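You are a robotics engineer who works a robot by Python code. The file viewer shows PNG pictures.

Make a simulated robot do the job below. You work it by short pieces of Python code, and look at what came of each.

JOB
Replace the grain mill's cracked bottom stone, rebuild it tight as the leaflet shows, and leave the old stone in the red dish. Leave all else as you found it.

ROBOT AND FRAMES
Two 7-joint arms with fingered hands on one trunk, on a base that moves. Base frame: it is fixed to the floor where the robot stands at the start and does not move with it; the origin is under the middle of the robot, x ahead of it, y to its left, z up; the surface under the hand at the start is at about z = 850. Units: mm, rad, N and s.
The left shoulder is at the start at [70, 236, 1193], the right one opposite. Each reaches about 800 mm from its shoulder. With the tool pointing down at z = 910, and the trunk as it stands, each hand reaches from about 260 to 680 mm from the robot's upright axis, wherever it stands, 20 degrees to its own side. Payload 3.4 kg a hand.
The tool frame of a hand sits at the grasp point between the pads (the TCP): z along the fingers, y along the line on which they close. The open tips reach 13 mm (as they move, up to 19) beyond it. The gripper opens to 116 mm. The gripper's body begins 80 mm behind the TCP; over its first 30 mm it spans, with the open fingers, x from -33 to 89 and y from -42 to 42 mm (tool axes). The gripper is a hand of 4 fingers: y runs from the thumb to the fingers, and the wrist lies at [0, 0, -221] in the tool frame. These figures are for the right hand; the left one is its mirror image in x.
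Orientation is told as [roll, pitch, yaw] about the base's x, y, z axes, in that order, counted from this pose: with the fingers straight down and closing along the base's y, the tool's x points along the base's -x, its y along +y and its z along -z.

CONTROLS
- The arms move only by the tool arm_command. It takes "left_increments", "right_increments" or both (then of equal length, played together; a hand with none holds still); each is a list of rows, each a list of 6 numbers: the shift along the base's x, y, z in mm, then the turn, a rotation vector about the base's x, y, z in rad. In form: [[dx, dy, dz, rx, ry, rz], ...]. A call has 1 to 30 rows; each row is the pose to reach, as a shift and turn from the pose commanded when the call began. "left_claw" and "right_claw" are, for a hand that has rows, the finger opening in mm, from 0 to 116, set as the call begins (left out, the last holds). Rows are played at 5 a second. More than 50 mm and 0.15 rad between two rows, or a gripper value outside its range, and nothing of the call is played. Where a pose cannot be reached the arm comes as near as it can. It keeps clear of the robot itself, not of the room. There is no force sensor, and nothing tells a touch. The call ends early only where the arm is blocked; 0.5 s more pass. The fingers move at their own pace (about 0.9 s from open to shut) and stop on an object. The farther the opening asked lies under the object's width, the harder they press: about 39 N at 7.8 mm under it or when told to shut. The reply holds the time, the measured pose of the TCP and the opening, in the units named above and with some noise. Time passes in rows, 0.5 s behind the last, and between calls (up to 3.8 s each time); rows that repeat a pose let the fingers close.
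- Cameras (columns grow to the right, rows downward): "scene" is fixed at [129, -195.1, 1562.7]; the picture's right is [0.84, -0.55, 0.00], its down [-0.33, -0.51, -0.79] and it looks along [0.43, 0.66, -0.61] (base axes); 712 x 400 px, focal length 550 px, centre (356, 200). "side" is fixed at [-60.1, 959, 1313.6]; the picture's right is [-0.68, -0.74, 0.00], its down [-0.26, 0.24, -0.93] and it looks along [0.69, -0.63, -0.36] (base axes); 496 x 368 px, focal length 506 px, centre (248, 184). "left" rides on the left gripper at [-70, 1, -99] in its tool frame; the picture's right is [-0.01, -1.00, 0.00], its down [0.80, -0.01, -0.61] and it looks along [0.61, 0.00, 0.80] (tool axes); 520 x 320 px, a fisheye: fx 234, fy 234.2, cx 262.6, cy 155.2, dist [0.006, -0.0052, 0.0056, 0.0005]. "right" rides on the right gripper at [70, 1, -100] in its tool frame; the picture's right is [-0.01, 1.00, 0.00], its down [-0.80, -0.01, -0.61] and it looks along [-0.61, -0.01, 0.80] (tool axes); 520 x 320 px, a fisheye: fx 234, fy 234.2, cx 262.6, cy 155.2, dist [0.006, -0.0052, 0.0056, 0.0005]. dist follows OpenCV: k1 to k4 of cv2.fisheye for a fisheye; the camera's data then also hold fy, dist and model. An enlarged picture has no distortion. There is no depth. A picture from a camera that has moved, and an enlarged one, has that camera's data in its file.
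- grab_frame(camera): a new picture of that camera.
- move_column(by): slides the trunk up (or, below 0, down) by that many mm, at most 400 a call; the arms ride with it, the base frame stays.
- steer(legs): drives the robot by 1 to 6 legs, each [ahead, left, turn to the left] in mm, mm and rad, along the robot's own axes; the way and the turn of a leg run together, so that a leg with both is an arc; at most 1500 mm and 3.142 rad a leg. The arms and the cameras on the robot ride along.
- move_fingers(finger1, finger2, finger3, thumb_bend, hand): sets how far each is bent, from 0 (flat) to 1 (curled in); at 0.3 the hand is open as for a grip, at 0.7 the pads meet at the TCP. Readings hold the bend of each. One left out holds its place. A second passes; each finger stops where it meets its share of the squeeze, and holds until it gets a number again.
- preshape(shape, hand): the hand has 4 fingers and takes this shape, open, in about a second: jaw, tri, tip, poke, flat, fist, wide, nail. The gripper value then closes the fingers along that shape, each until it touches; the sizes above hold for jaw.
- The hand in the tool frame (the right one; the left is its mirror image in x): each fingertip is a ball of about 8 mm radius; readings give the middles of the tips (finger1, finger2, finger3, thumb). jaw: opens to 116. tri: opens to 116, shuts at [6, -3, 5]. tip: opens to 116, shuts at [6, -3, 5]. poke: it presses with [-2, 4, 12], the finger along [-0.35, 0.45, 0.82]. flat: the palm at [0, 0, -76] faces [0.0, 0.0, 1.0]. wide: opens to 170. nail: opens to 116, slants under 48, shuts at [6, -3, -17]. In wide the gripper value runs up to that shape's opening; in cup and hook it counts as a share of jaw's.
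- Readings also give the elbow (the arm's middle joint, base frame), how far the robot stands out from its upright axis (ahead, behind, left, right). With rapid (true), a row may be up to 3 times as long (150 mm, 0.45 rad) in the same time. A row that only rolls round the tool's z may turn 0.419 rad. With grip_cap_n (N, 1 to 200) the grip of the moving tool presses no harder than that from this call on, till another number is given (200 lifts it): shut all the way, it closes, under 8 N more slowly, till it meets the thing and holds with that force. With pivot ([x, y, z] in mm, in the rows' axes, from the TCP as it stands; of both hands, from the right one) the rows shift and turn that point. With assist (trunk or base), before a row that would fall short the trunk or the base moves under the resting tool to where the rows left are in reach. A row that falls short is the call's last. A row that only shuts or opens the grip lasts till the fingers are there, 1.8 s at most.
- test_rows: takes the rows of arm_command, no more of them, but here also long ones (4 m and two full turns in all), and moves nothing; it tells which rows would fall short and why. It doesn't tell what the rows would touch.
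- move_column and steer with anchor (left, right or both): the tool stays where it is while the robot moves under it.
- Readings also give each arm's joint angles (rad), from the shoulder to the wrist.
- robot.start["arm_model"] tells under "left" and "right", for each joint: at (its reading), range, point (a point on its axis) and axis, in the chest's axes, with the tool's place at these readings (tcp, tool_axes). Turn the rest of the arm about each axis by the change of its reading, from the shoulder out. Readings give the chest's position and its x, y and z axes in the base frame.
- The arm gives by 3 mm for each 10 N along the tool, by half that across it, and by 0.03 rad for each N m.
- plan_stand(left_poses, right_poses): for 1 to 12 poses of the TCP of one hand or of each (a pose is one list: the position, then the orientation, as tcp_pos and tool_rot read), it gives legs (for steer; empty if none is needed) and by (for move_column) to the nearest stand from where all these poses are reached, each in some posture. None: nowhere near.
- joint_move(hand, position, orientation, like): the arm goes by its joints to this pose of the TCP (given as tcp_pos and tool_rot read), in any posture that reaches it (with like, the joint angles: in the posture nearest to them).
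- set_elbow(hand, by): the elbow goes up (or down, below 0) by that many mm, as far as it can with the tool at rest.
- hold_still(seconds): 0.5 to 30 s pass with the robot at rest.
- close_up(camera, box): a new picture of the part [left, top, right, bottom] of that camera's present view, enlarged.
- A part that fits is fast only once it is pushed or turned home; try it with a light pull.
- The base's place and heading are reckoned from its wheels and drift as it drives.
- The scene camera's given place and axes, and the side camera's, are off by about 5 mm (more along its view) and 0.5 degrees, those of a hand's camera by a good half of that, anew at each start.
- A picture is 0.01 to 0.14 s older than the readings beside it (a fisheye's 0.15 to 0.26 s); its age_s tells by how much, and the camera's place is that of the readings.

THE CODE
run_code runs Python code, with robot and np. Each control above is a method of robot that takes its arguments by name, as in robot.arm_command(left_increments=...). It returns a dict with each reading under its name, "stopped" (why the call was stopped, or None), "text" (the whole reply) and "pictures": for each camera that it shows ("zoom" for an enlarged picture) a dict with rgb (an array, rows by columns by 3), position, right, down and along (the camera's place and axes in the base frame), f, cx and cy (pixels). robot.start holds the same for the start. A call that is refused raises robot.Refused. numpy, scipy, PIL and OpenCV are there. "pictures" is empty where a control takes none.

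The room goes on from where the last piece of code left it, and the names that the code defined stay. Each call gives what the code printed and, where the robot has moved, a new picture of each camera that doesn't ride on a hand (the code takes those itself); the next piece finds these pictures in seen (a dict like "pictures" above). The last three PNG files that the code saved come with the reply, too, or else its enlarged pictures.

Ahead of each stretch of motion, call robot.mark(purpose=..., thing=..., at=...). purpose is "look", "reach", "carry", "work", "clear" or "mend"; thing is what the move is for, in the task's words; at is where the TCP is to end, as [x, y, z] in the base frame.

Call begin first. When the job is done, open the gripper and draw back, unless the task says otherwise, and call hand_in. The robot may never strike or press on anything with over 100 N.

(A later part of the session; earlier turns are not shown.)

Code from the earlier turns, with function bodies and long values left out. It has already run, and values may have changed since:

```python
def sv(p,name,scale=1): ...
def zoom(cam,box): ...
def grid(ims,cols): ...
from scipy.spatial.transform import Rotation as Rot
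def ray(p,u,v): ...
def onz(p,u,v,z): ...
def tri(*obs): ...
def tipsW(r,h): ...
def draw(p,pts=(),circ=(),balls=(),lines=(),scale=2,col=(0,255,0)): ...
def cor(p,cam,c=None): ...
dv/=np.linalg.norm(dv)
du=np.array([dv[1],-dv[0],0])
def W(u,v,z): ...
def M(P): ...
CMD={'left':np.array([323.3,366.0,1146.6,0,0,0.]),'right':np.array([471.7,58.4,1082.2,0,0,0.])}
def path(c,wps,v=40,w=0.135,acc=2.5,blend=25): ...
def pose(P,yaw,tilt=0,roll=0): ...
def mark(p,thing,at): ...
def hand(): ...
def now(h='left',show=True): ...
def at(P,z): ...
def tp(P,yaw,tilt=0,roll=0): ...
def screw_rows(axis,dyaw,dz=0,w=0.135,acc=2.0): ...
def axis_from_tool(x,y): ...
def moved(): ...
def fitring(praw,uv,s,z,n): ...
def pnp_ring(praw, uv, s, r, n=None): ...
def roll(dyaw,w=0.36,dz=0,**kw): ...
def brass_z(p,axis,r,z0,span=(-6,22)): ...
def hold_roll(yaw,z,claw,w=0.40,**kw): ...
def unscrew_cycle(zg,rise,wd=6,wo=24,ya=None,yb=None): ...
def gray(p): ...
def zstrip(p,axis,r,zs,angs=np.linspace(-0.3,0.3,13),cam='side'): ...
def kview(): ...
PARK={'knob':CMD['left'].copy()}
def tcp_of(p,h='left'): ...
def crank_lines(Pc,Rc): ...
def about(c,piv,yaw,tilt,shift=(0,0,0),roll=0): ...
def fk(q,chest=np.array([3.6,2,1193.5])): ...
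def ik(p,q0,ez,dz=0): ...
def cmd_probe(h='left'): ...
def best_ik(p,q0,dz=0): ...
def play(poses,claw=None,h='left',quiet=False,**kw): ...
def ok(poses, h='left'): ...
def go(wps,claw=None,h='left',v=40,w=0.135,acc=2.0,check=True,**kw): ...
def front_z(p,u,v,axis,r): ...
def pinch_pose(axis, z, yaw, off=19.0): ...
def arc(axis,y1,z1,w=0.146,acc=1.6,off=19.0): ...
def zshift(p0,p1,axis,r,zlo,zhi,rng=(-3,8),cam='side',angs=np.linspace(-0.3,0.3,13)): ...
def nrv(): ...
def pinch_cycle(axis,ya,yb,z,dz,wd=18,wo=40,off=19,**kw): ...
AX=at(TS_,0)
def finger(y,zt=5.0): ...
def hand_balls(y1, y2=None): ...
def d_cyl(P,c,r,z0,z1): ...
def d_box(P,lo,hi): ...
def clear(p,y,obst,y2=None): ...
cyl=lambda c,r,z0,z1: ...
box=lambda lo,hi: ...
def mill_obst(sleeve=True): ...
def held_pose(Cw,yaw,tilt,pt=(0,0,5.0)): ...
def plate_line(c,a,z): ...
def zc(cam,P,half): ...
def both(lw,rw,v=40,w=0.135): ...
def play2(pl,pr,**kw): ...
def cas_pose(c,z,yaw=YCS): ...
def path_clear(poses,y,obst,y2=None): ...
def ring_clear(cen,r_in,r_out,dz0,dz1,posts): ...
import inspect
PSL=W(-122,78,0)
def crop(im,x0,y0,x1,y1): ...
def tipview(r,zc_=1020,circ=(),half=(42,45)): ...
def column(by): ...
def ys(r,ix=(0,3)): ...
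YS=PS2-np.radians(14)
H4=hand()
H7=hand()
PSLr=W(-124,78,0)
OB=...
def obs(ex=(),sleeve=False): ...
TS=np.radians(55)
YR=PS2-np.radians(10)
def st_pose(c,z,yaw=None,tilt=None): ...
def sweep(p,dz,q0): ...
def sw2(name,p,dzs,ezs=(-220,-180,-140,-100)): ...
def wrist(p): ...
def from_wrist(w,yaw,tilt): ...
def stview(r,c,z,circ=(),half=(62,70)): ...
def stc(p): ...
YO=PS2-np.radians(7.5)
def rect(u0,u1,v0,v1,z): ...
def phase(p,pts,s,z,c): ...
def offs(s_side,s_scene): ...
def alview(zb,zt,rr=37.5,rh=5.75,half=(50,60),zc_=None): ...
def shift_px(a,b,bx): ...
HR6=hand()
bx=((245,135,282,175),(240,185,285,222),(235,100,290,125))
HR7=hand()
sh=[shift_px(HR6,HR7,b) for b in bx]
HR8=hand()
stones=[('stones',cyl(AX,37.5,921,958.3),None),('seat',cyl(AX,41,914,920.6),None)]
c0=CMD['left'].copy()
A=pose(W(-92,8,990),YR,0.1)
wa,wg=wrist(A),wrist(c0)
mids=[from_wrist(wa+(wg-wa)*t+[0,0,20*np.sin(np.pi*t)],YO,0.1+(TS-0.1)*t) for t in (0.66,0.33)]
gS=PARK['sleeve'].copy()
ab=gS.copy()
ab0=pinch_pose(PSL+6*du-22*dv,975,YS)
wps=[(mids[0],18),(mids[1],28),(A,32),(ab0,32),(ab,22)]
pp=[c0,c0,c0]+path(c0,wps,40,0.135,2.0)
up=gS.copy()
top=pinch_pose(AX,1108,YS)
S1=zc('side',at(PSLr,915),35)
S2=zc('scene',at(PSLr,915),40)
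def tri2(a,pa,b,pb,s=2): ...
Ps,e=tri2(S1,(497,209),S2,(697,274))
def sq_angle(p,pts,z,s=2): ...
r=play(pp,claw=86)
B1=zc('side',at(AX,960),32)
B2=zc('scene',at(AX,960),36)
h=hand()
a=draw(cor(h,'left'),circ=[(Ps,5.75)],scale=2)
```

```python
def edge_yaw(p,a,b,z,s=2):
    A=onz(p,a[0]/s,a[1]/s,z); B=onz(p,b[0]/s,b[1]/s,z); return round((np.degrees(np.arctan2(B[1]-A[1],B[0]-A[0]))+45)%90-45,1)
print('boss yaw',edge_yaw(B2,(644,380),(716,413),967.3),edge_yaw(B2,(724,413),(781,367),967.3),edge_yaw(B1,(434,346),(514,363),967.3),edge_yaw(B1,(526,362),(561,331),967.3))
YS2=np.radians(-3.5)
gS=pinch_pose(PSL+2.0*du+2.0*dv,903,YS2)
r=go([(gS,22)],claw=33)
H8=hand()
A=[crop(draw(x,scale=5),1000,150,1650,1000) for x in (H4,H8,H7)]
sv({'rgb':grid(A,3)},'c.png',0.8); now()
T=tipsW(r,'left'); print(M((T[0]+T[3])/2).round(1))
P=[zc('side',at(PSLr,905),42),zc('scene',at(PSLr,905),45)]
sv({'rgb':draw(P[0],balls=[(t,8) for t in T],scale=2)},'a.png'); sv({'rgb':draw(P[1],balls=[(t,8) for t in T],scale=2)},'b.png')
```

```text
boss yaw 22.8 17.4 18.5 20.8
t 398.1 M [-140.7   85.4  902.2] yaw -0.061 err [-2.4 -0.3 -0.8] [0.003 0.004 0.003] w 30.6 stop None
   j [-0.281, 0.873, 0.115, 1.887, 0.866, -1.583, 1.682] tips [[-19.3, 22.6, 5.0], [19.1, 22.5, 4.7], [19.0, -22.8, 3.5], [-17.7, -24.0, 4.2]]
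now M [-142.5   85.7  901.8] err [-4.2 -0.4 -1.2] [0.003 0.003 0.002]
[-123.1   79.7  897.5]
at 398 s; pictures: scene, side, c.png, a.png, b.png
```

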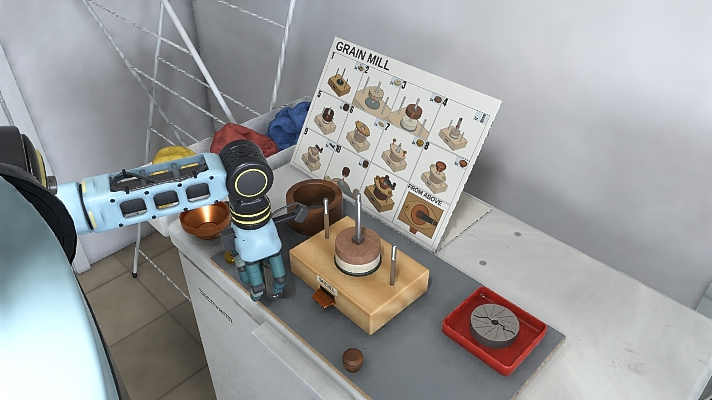

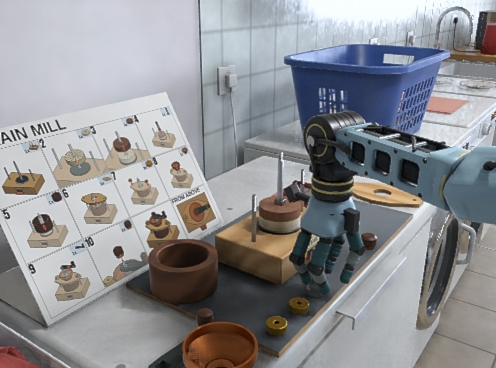

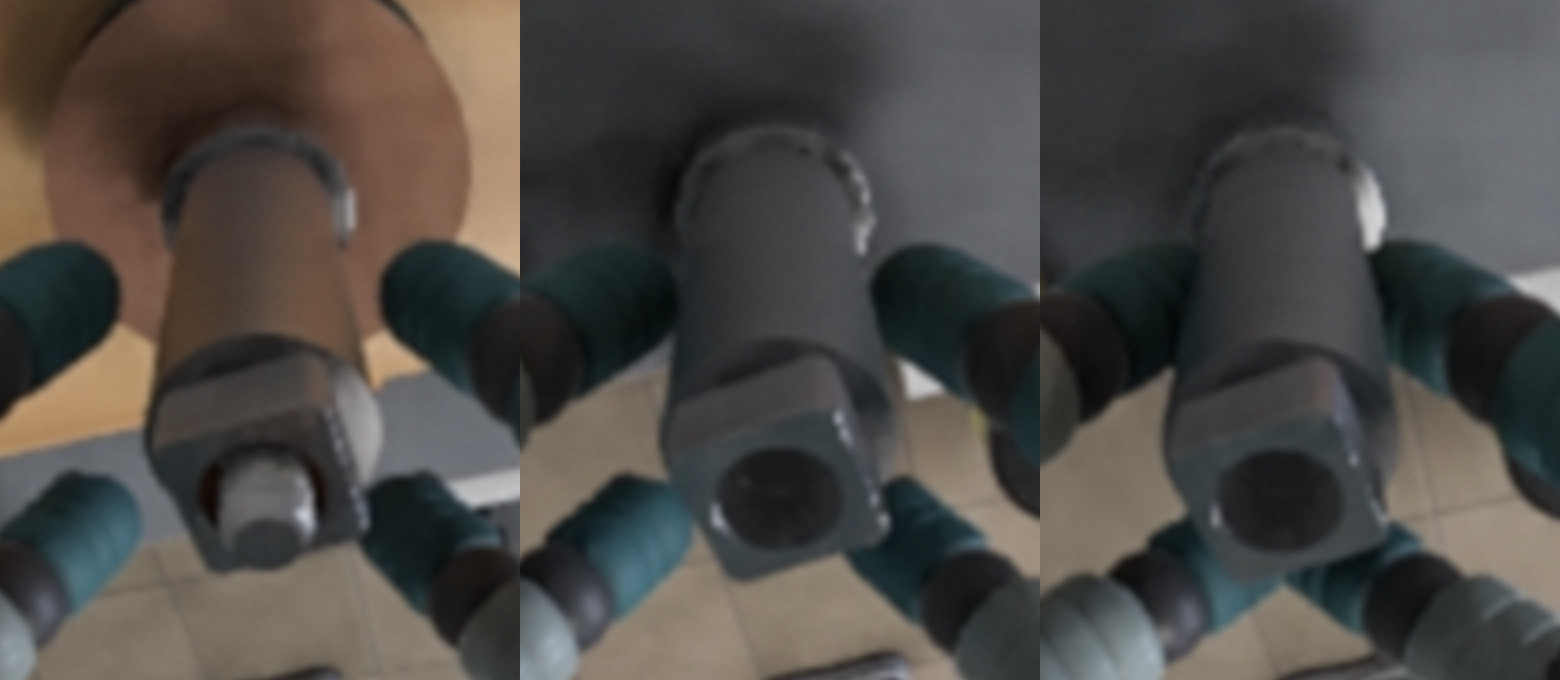

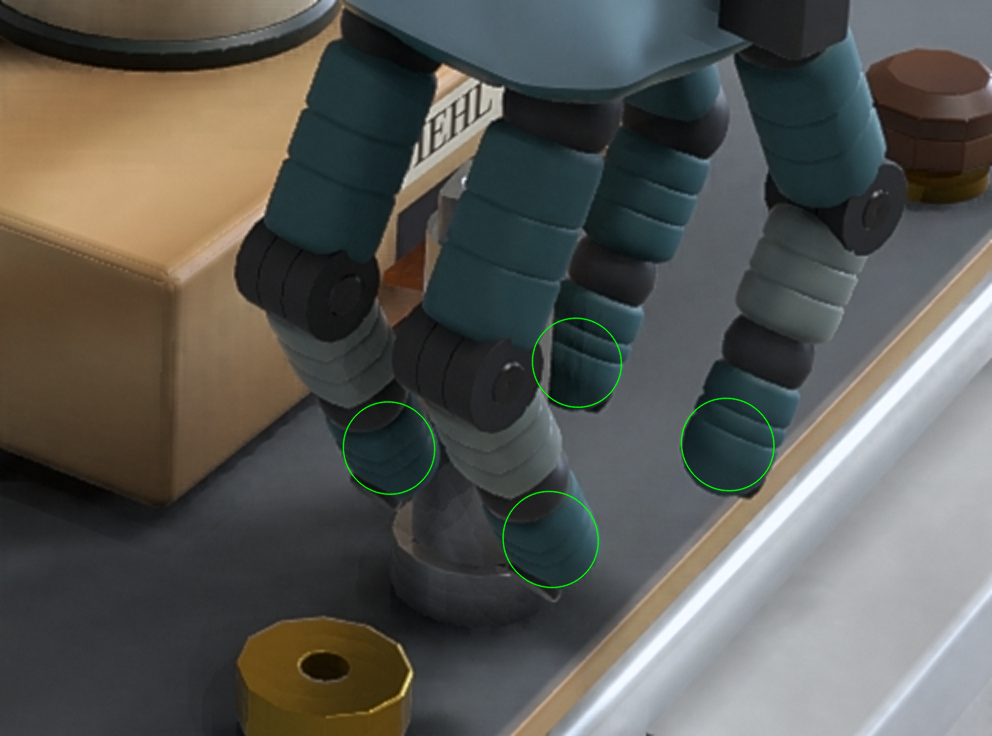

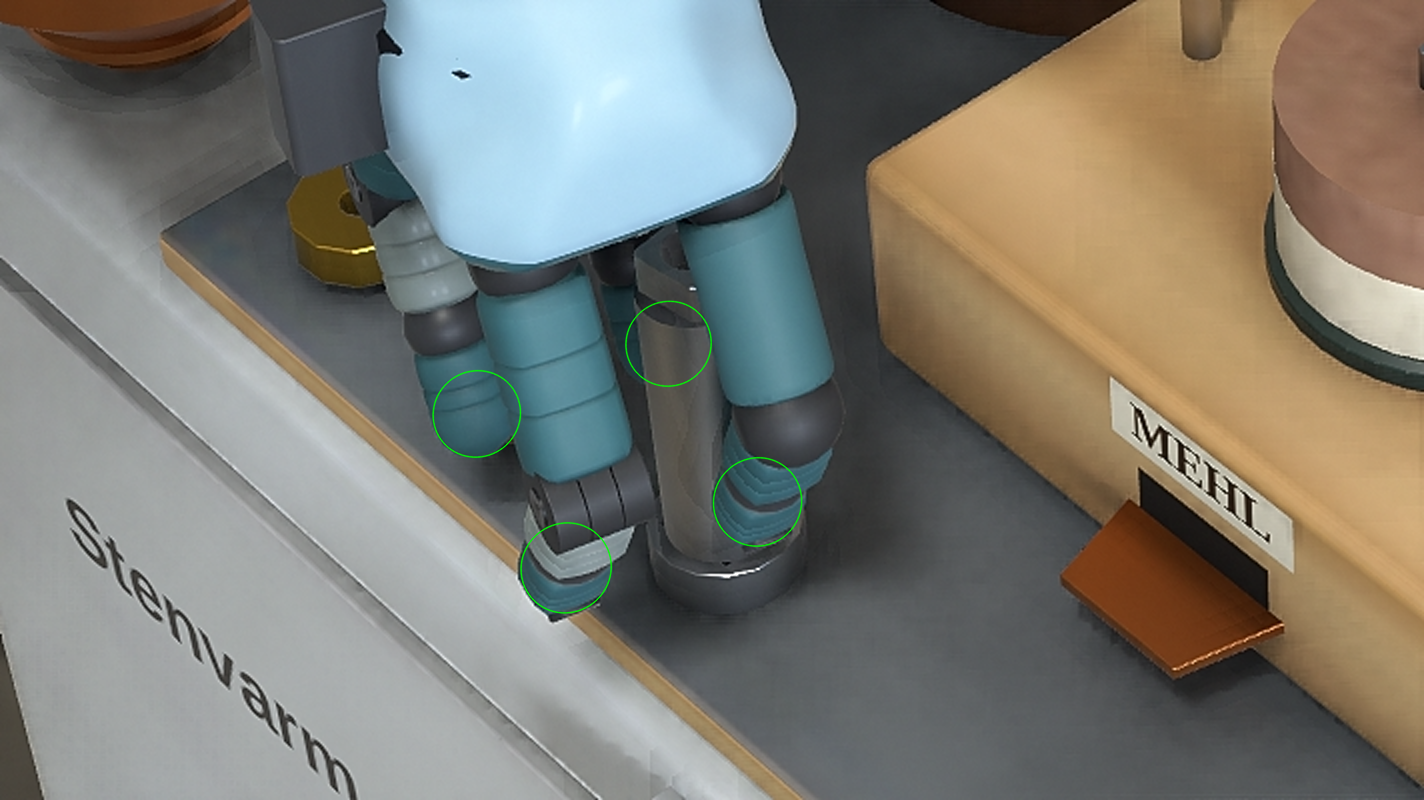

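```python
g=CMD['left'].copy(); g[:3]+=-0.8*dv+0.3*du
r=play([g]*6,claw=10,grip_cap_n=20)
H9=hand(); print('half gap',ys(r))
assert 14<ys(r)<17.5
SLV_PICK=CMD['left'].copy()
mark('carry','drive sleeve',pinch_pose(AX,1002,YS2))
up=g.copy(); up[2]+=30
r=go([(up,12)])
H10=hand()
A=[crop(draw(x,scale=5),1000,150,1650,1000) for x in (H7,H9,H10)]
sv({'rgb':grid(A,3)},'c.png',0.8); now()
```

```text
t 399.9 M [-140.8   84.   900.7] yaw -0.061 err [-2.6 -1.  -2.3] [0.003 0.004 0.003] w 17.5 stop None
   j [-0.279, 0.873, 0.113, 1.888, 0.864, -1.583, 1.684] tips [[-19.2, 15.4, 4.2], [18.6, 4.7, 0.9], [18.4, -4.5, 0.8], [-17.8, -16.4, 3.1]]
half gap 15.899999999999999
t 401.5 M [-140.6   83.9  931.5] yaw -0.061 err [-2.4 -1.  -1.5] [0.003 0.004 0.003] w 17.5 stop None
   j [-0.29, 0.913, 0.168, 1.951, 0.92, -1.648, 1.714] tips [[-19.2, 15.4, 4.2], [18.6, 4.7, 0.9], [18.4, -4.5, 0.8], [-17.8, -16.4, 3.1]]
now M [-141.8   84.2  932.2] err [-3.7 -0.9 -0.8] [0.004 0.003 0.003]
at 401 s; pictures: scene, side, c.png
```

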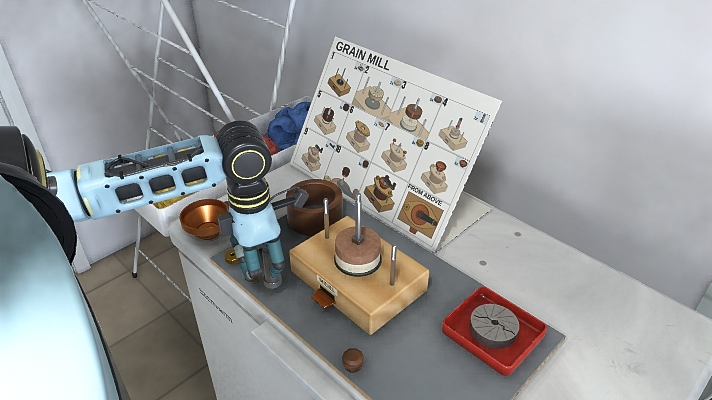

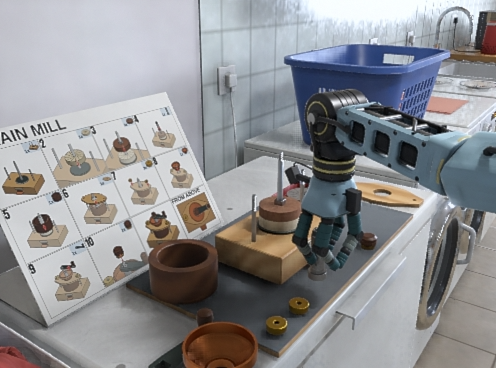

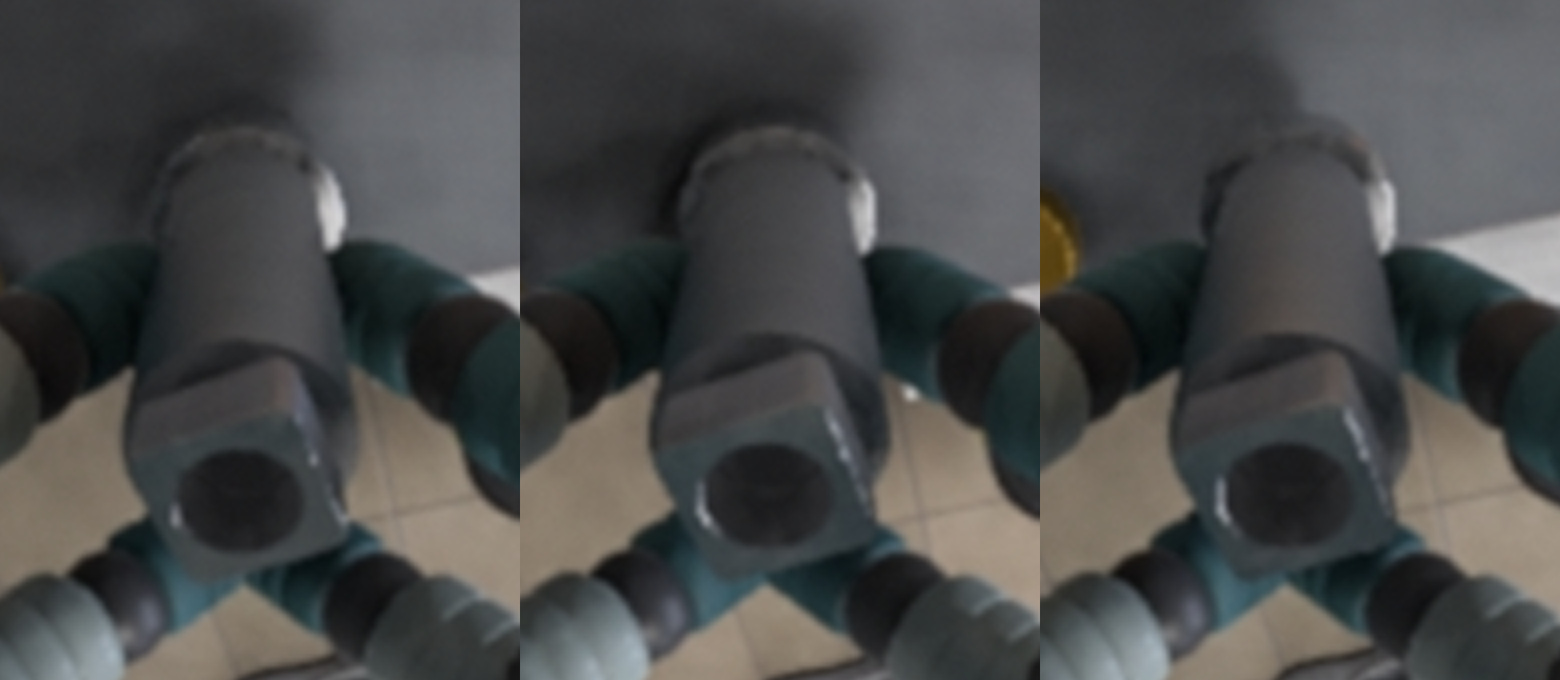

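```python
cS=AX+2.2*du+1.0*dv
w1=pinch_pose(W(-112,70,0),1010,YS2); w2=pinch_pose(W(-62,30,0),1112,YS2); w3=pinch_pose(cS-6*du+3*dv,1120,YS2); tgt=pinch_pose(cS,1105.5,YS2)
wps=[(w1,36),(w2,38),(w3,26),(tgt,8)]
pp=path(CMD['left'],wps,40,0.135,2.0)
print([M(p[:3]+19*np.array([np.cos(p[5]),np.sin(p[5]),-44/19])).round(0).tolist() for p in pp]); assert ok(pp)
r=play(pp)
H11=hand()
def slview(zb):
    Q=[zc('side',at(AX,zb+15),40),zc('scene',at(AX,zb+25),48)]
    ln=[[at(AX,zb-40),at(AX,zb+90)]]
    cc=[(at(AX,zb),15),(at(AX,zb+11),15),(at(AX,zb+82.5),5.75)]
    sv({'rgb':draw(Q[0],circ=cc,lines=ln,scale=2)},'a.png'); sv({'rgb':draw(Q[1],circ=cc,lines=ln,scale=2)},'b.png'); return Q
Q=slview(1061)
hz=zoom('left',[212,35,312,185]); sv(hz,'c.png',2); now(); print(r['left_elbow'],r['chest position'])
```

```text
[[-119.0, 78.0, 897.0], [-116.0, 75.0, 923.0], [-111.0, 70.0, 957.0], [-100.0, 60.0, 990.0], [-85.0, 48.0, 1022.0], [-69.0, 36.0, 1051.0], [-49.0, 24.0, 1068.0], [-27.0, 13.0, 1073.0], [-10.0, 5.0, 1073.0], [-3.0, 1.0, 1068.0], [-1.0, 0.0, 1063.0], [-0.0, -0.0, 1062.0]]
t 404.5 M [ -21.6    4.7 1105.1] yaw -0.061 err [-3.1 -1.1 -0.4] [0.003 0.004 0.003] w 17.5 stop None
   j [0.976, 1.044, -0.74, 1.644, 1.29, -1.881, 1.946] tips [[-19.2, 15.4, 4.2], [18.6, 4.7, 0.9], [18.4, -4.5, 0.8], [-17.8, -16.4, 3.1]]
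now M [ -22.2    4.3 1106.4] err [-3.6 -1.7  0.9] [0.003 0.004 0.003]
[209.8, 461.9, 1244.2] [2.4, -0.4, 1312.9]
at 404 s; pictures: scene, side, a.png, b.png, c.png
```

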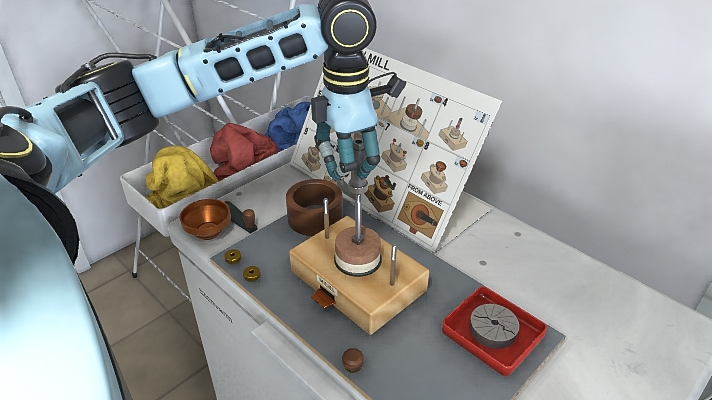

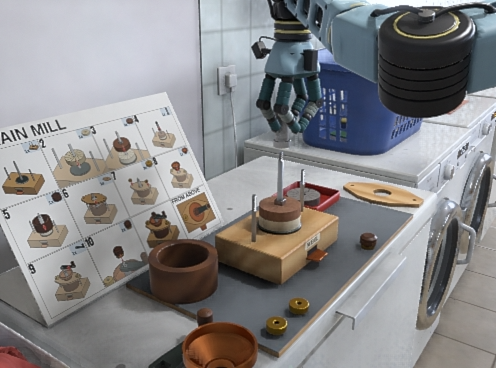

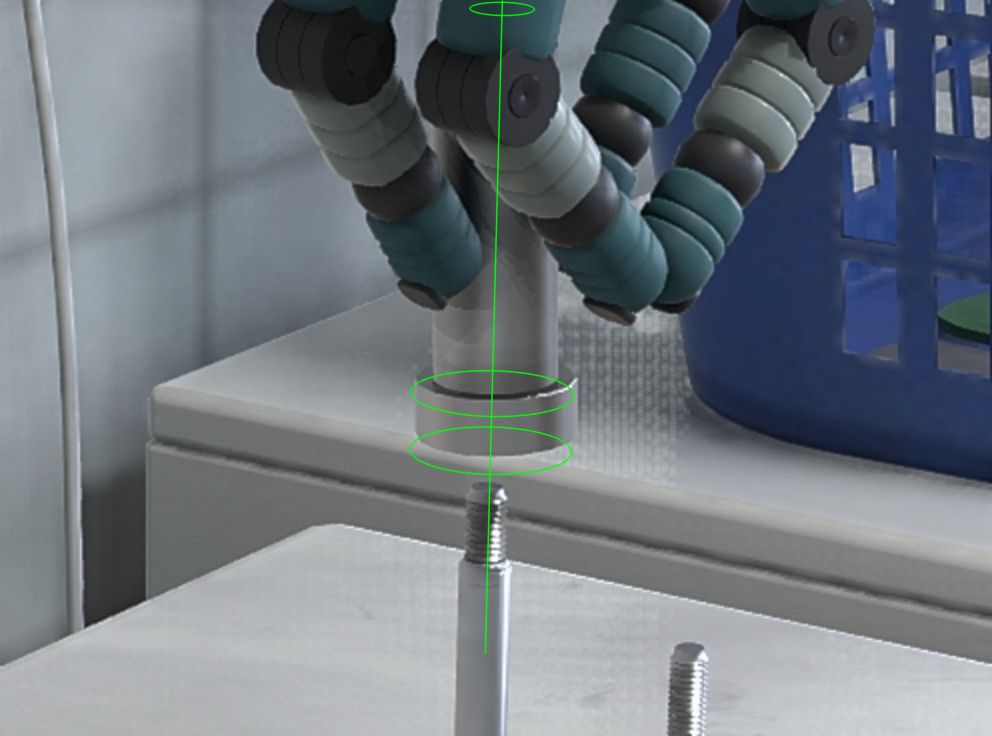

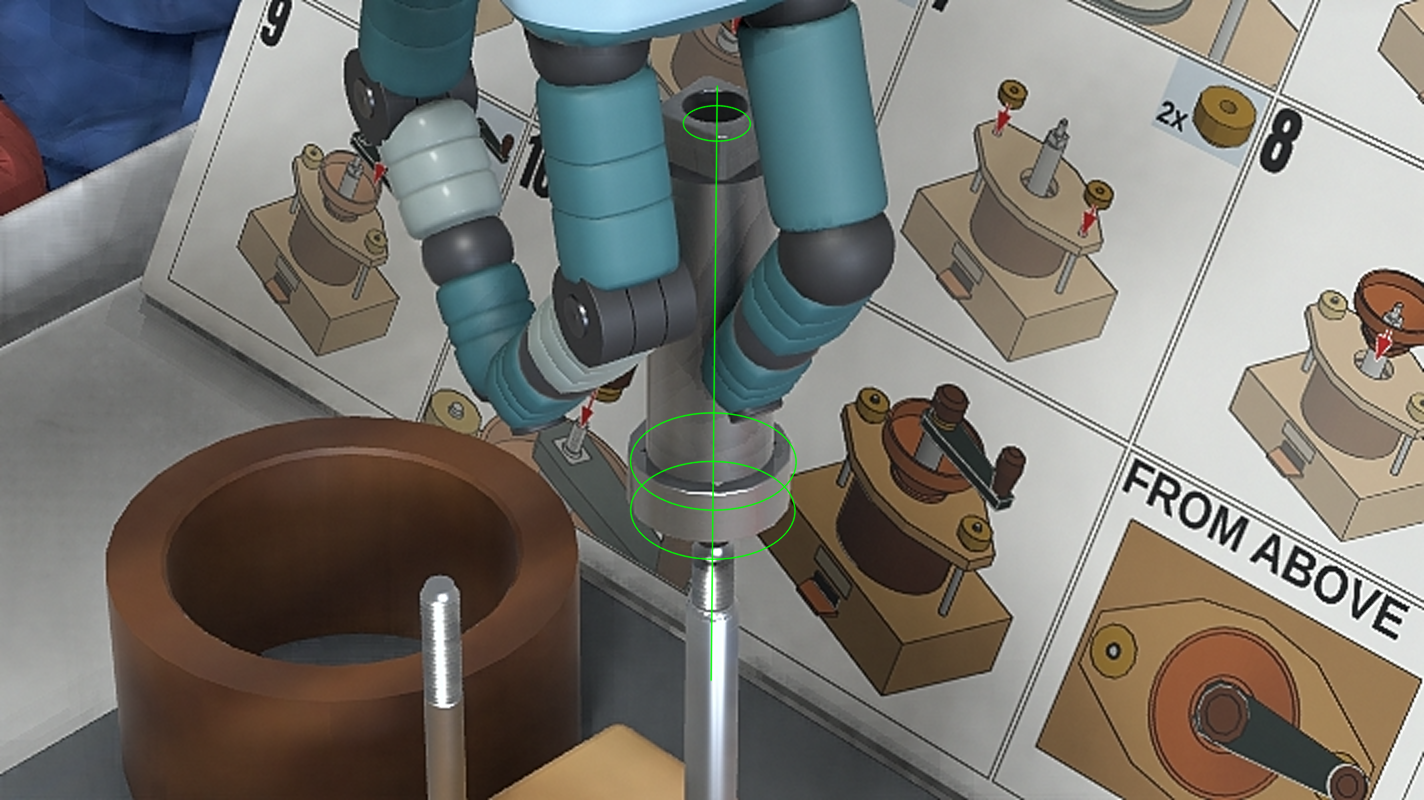

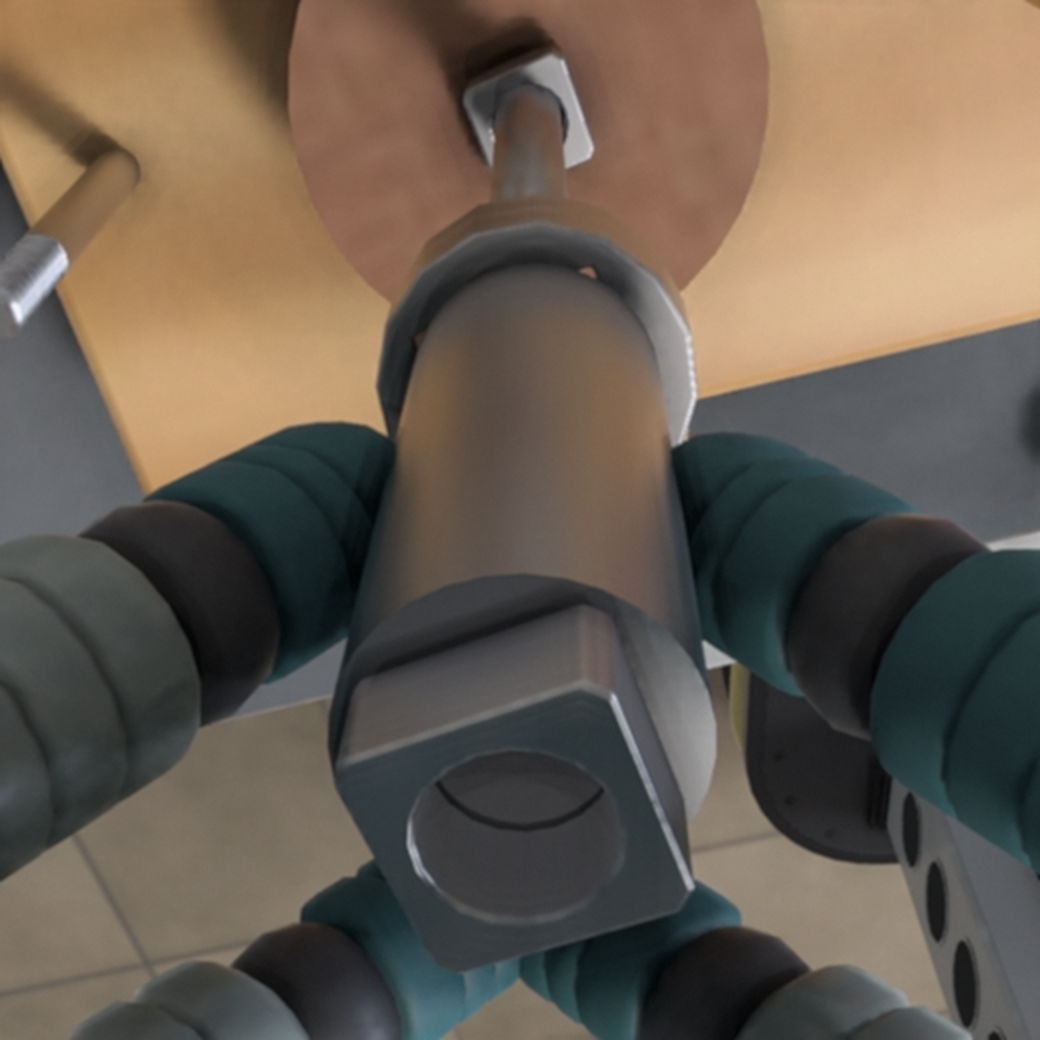

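```python
hzc=cor(hz,'left')
print('boss',edge_yaw(hzc,(472,92),(552,54),967.3),edge_yaw(hzc,(563,58),(594,148),967.3),edge_yaw(hzc,(464,103),(489,162),967.3))
print('sleeve',edge_yaw(hzc,(340,767),(588,684),1147),edge_yaw(hzc,(611,696),(692,884),1147),edge_yaw(hzc,(336,780),(437,962),1147),edge_yaw(hzc,(462,971),(682,902),1147))
print(offs(1.25,-0.8),offs(0.5,-0.5))
hb=zoom('left',[245,38,281,70]); sv(hb,'c.png',1.5)
```

```text
boss 20.3 19.1 21.0
sleeve 18.6 19.2 17.9 19.8
[-1.369 -0.225] [-0.652  0.059]
at 404 s; pictures: c.png
```

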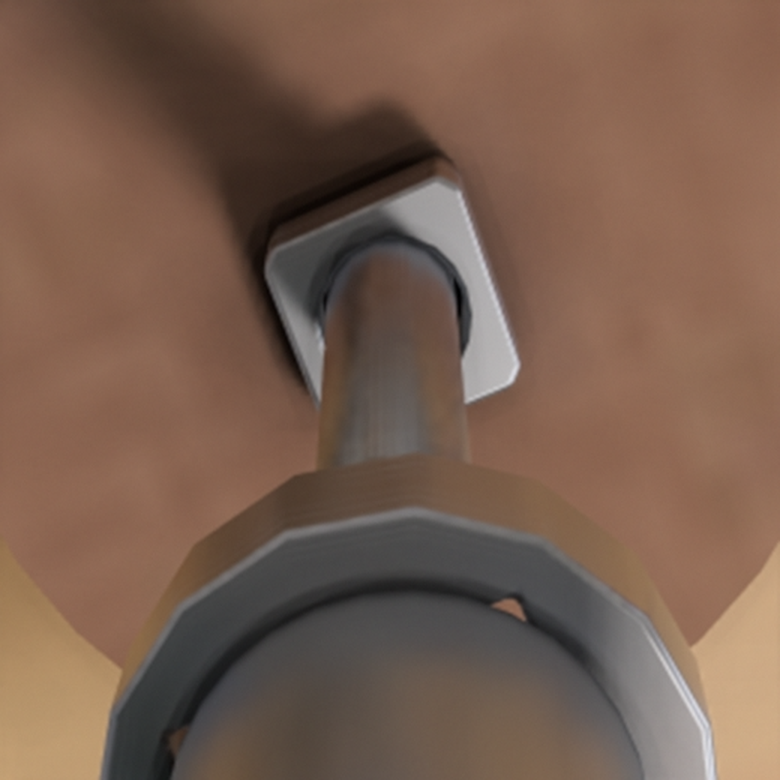

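```python
YS3=YS2+np.radians(1.2); cS=cS+1.3*du+0.2*dv
r=play([pinch_pose(cS,z,YS3) for z in (1103.5,1098,1091,1085,1082)])
H12=hand(); print([shift_px(H11,H12,b) for b in ((240,125,285,175),(240,60,285,90))])
Q=slview(1040.5); now()
```

```text
t 405.9 M [ -20.     4.2 1080.6] yaw -0.040 err [-2.7 -1.4 -1.4] [0.004 0.006 0.001] w 17.4 stop None
   j [0.929, 1.042, -0.75, 1.639, 1.267, -1.829, 1.96] tips [[-19.2, 15.4, 4.2], [18.6, 4.7, 0.9], [18.4, -4.5, 0.8], [-17.8, -16.4, 3.1]]
[(0.25, -0.25, 0.96), (-0.25, -0.25, 0.97)]
now M [ -21.3    3.7 1081.9] err [-3.8 -2.2 -0.1] [ 0.004  0.004 -0.   ]
at 406 s; pictures: scene, side, a.png, b.png
```

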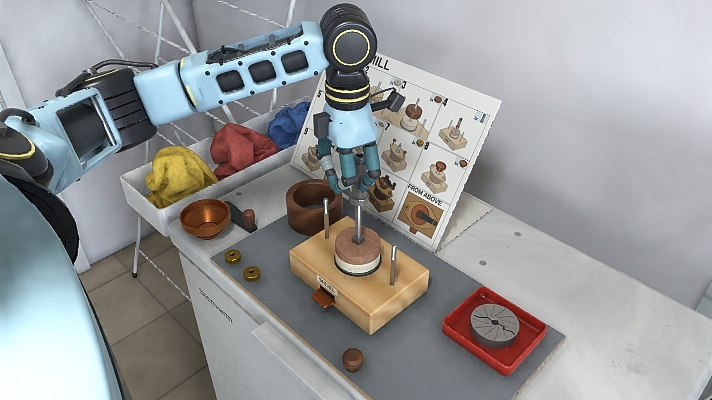

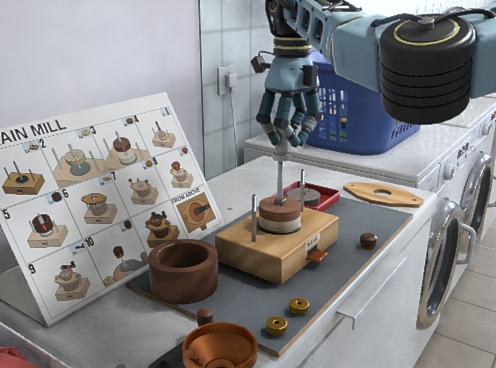

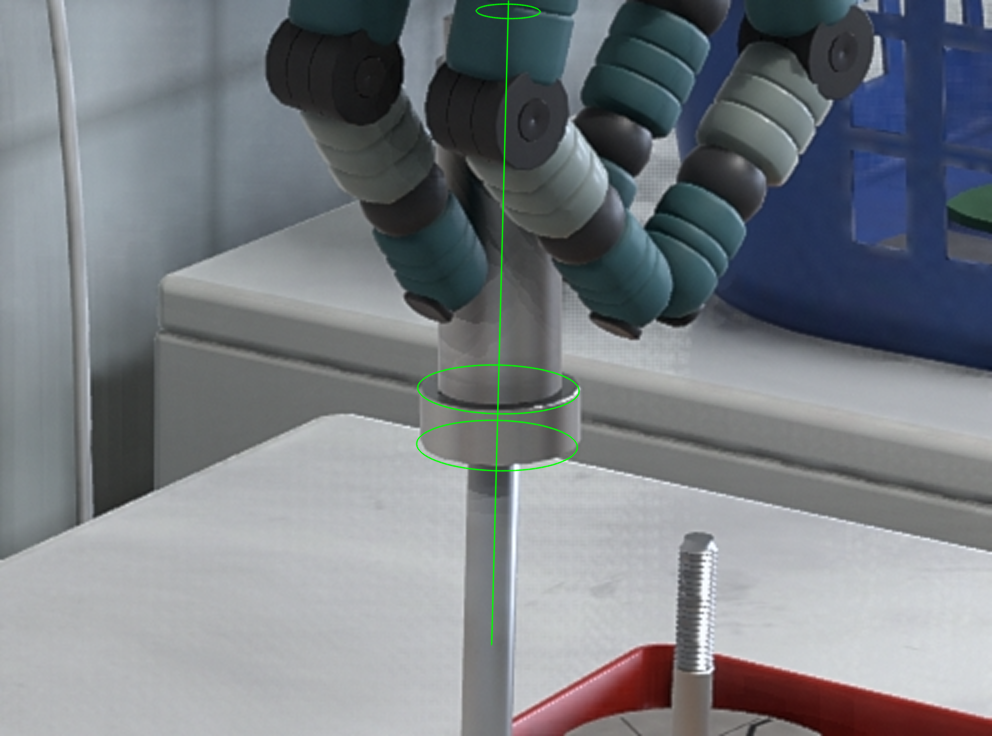

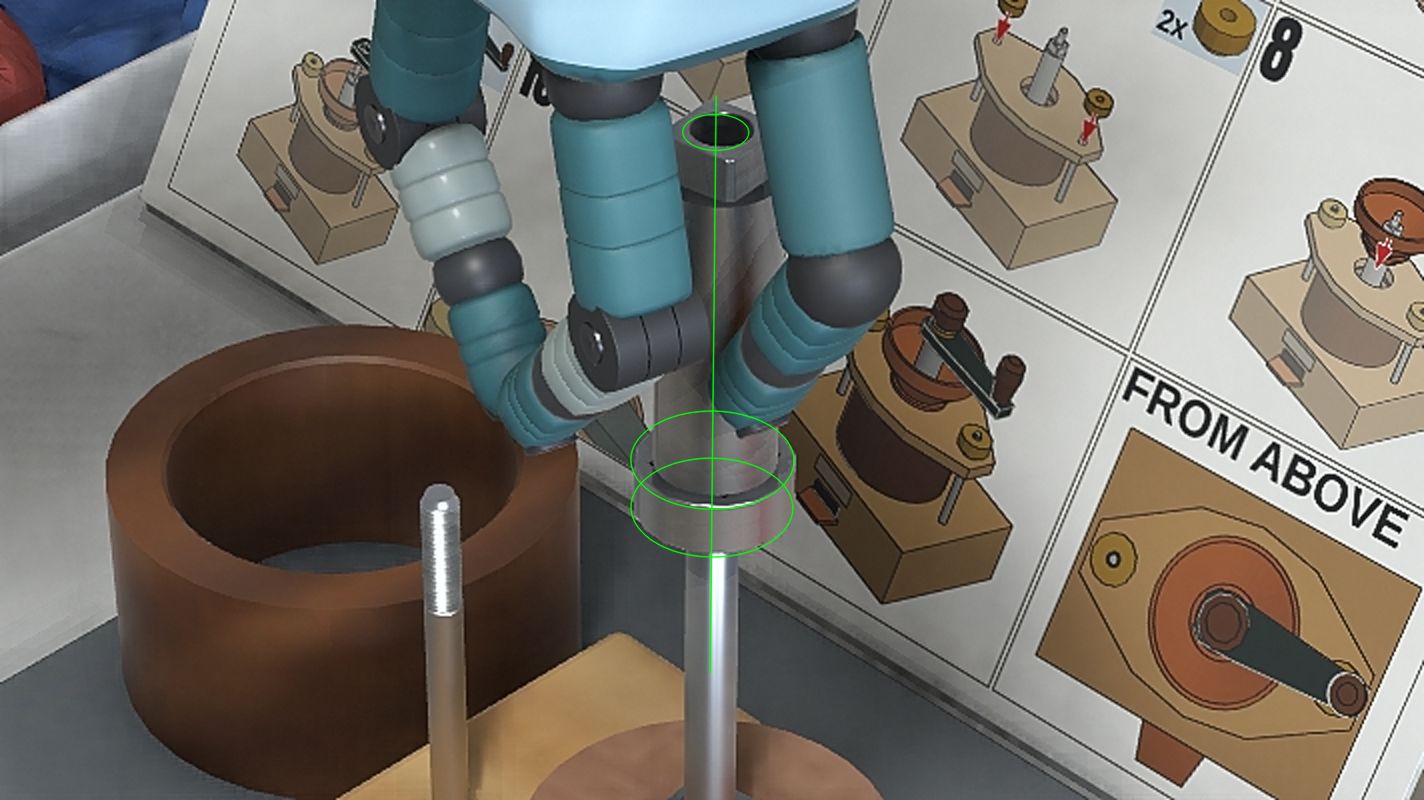

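```python
o=offs(1.0,0.45); print(o); cS=cS-o[0]*du-o[1]*dv
r=play([pinch_pose(cS,z,YS3) for z in (1080.5,1077)])
r=column(-20)
H13=hand(); sh=[shift_px(H11,H13,b) for b in ((240,125,285,175),(240,60,285,90))]; print(sh)
Q=slview(1016.5); now()
```

```text
[-0.461 -1.085]
t 406.7 M [ -20.5    4.4 1075.5] yaw -0.040 err [-3.4 -2.4 -1.5] [0.004 0.004 0.001] w 17.4 stop None
   j [0.918, 1.042, -0.754, 1.635, 1.262, -1.815, 1.955] tips [[-19.2, 15.4, 4.2], [18.6, 4.7, 0.9], [18.4, -4.5, 0.8], [-17.8, -16.4, 3.1]]
t 407.6 M [ -18.3    4.3 1056.9] yaw -0.040 err [-1.2 -2.  -0.1] [0.004 0.006 0.001] w 17.4 stop None
   j [0.92, 1.044, -0.759, 1.634, 1.265, -1.81, 1.953] tips [[-19.2, 15.4, 4.2], [18.6, 4.7, 0.9], [18.4, -4.5, 0.8], [-17.8, -16.4, 3.1]]
   chest [2.7, -0.6, 1294.8] travel [-800.0, 140.0]
[(0.25, 0.0, 0.95), (-0.5, 0.0, 0.95)]
now M [ -21.1    4.  1057.3] err [-3.9 -2.9  0.3] [ 0.004  0.004 -0.001]
at 408 s; pictures: scene, side, a.png, b.png
```

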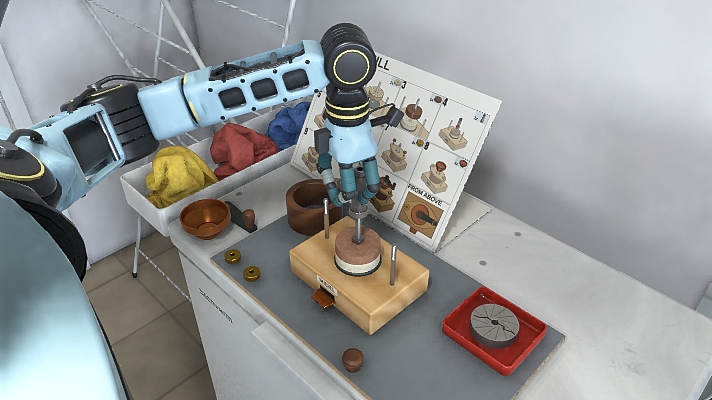

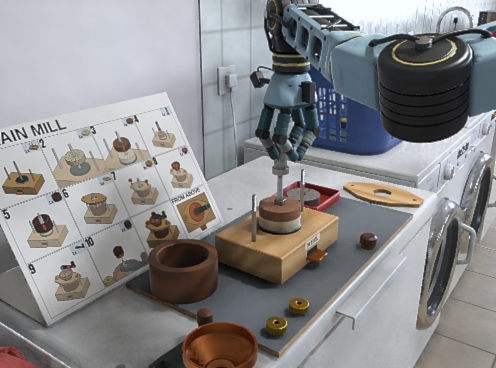

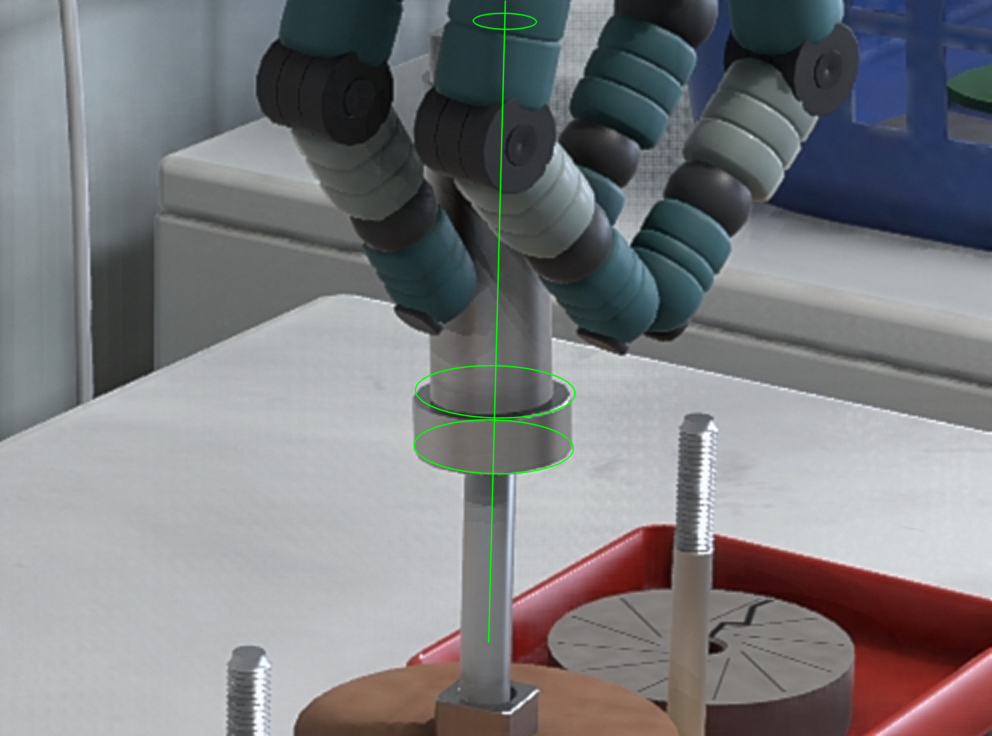

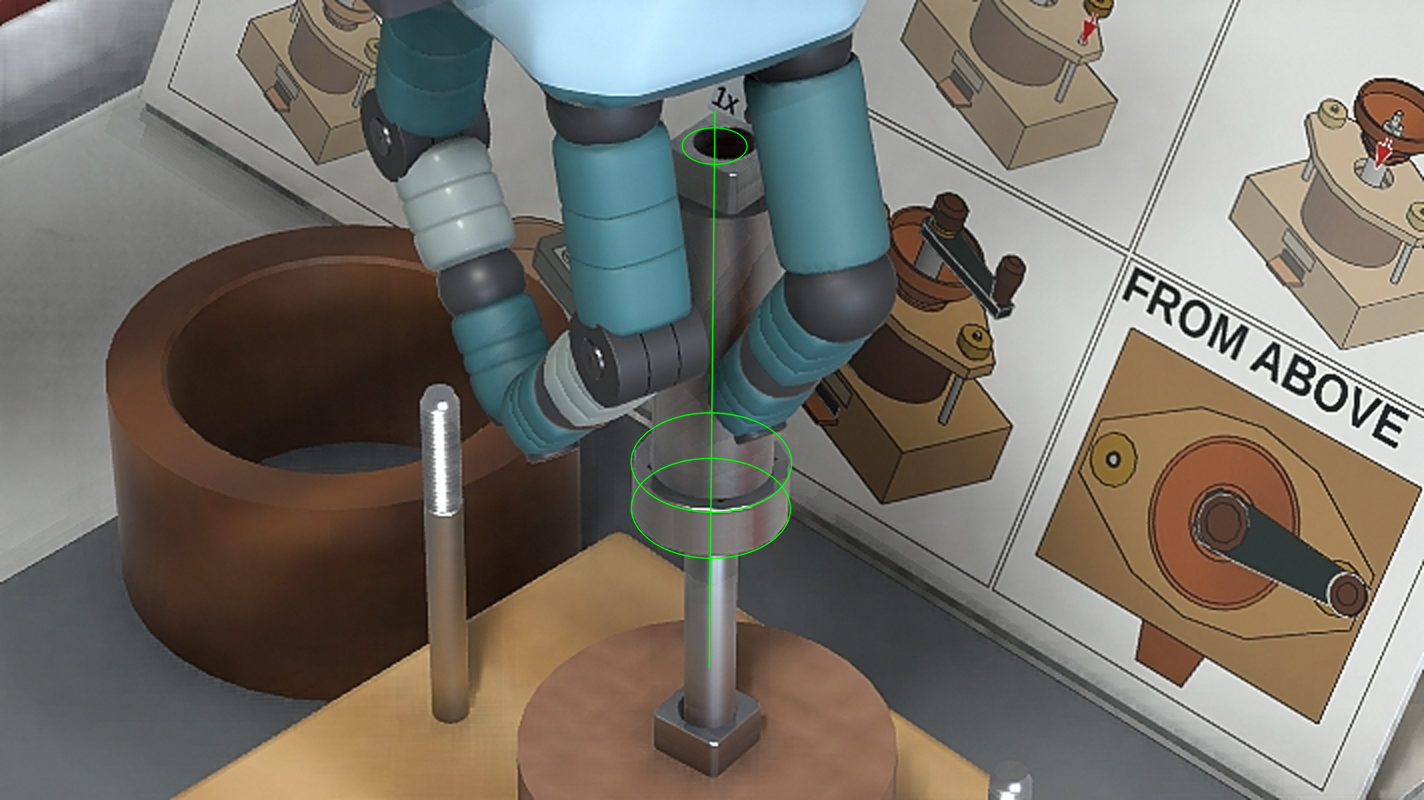

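```python
def rot_about(p,pt,rv,shift=(0,0,0)):
    Rr=Rot.from_rotvec(rv); q=p.copy(); q[:3]=np.array(pt)+Rr.apply(p[:3]-np.array(pt))+np.array(shift); q[3:]=(Rr*Rot.from_euler('xyz',p[3:])).as_euler('xyz'); return q
t=offs(-2.2,0.9); print(t)
lean=(t[0]*du+t[1]*dv)/80.
rv=np.cross(lean,[0,0,1.])
print(Rot.from_rotvec(rv).apply(lean+[0,0,1.]).round(4))
c=CMD['left'].copy()
r=play([rot_about(c,at(AX,1020),rv*k,(0,0,-5*k)) for k in (0.5,1.0)])
r=column(-41)
H14=hand(); print([shift_px(H11,H14,b) for b in ((240,125,285,175),(240,60,285,90))])
Q=slview(970.5); now(); sv(zoom('left',[212,35,312,185]),'c.png',1.5)
```

```text
[2.113 0.818]
[-0. -0.  1.]
t 408.3 M [ -20.1    4.5 1051.9] yaw -0.040 err [-2.1 -1.7  0.2] [-0.001  0.006 -0.001] w 17.4 stop None
   j [0.897, 1.059, -0.761, 1.663, 1.25, -1.778, 1.965] tips [[-19.2, 15.4, 4.2], [18.6, 4.7, 0.9], [18.4, -4.5, 0.8], [-17.8, -16.4, 3.1]]
t 409.5 M [ -21.3    4.2 1011.3] yaw -0.040 err [-3.2 -2.3  0.6] [0.001 0.003 0.001] w 17.4 stop None
   j [0.894, 1.061, -0.756, 1.669, 1.248, -1.78, 1.969] tips [[-19.2, 15.4, 4.2], [18.6, 4.7, 0.9], [18.4, -4.5, 0.8], [-17.8, -16.4, 3.1]]
   chest [1.4, 0.8, 1253.7] travel [-759.0, 181.0]
[(0.75, -0.25, 0.41), (-2.75, -8.0, 0.59)]
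now M [ -21.6    4.2 1010.2] err [-3.6 -2.3 -0.5] [ 0.001  0.005 -0.001]
at 410 s; pictures: scene, side, a.png, b.png, c.png
```

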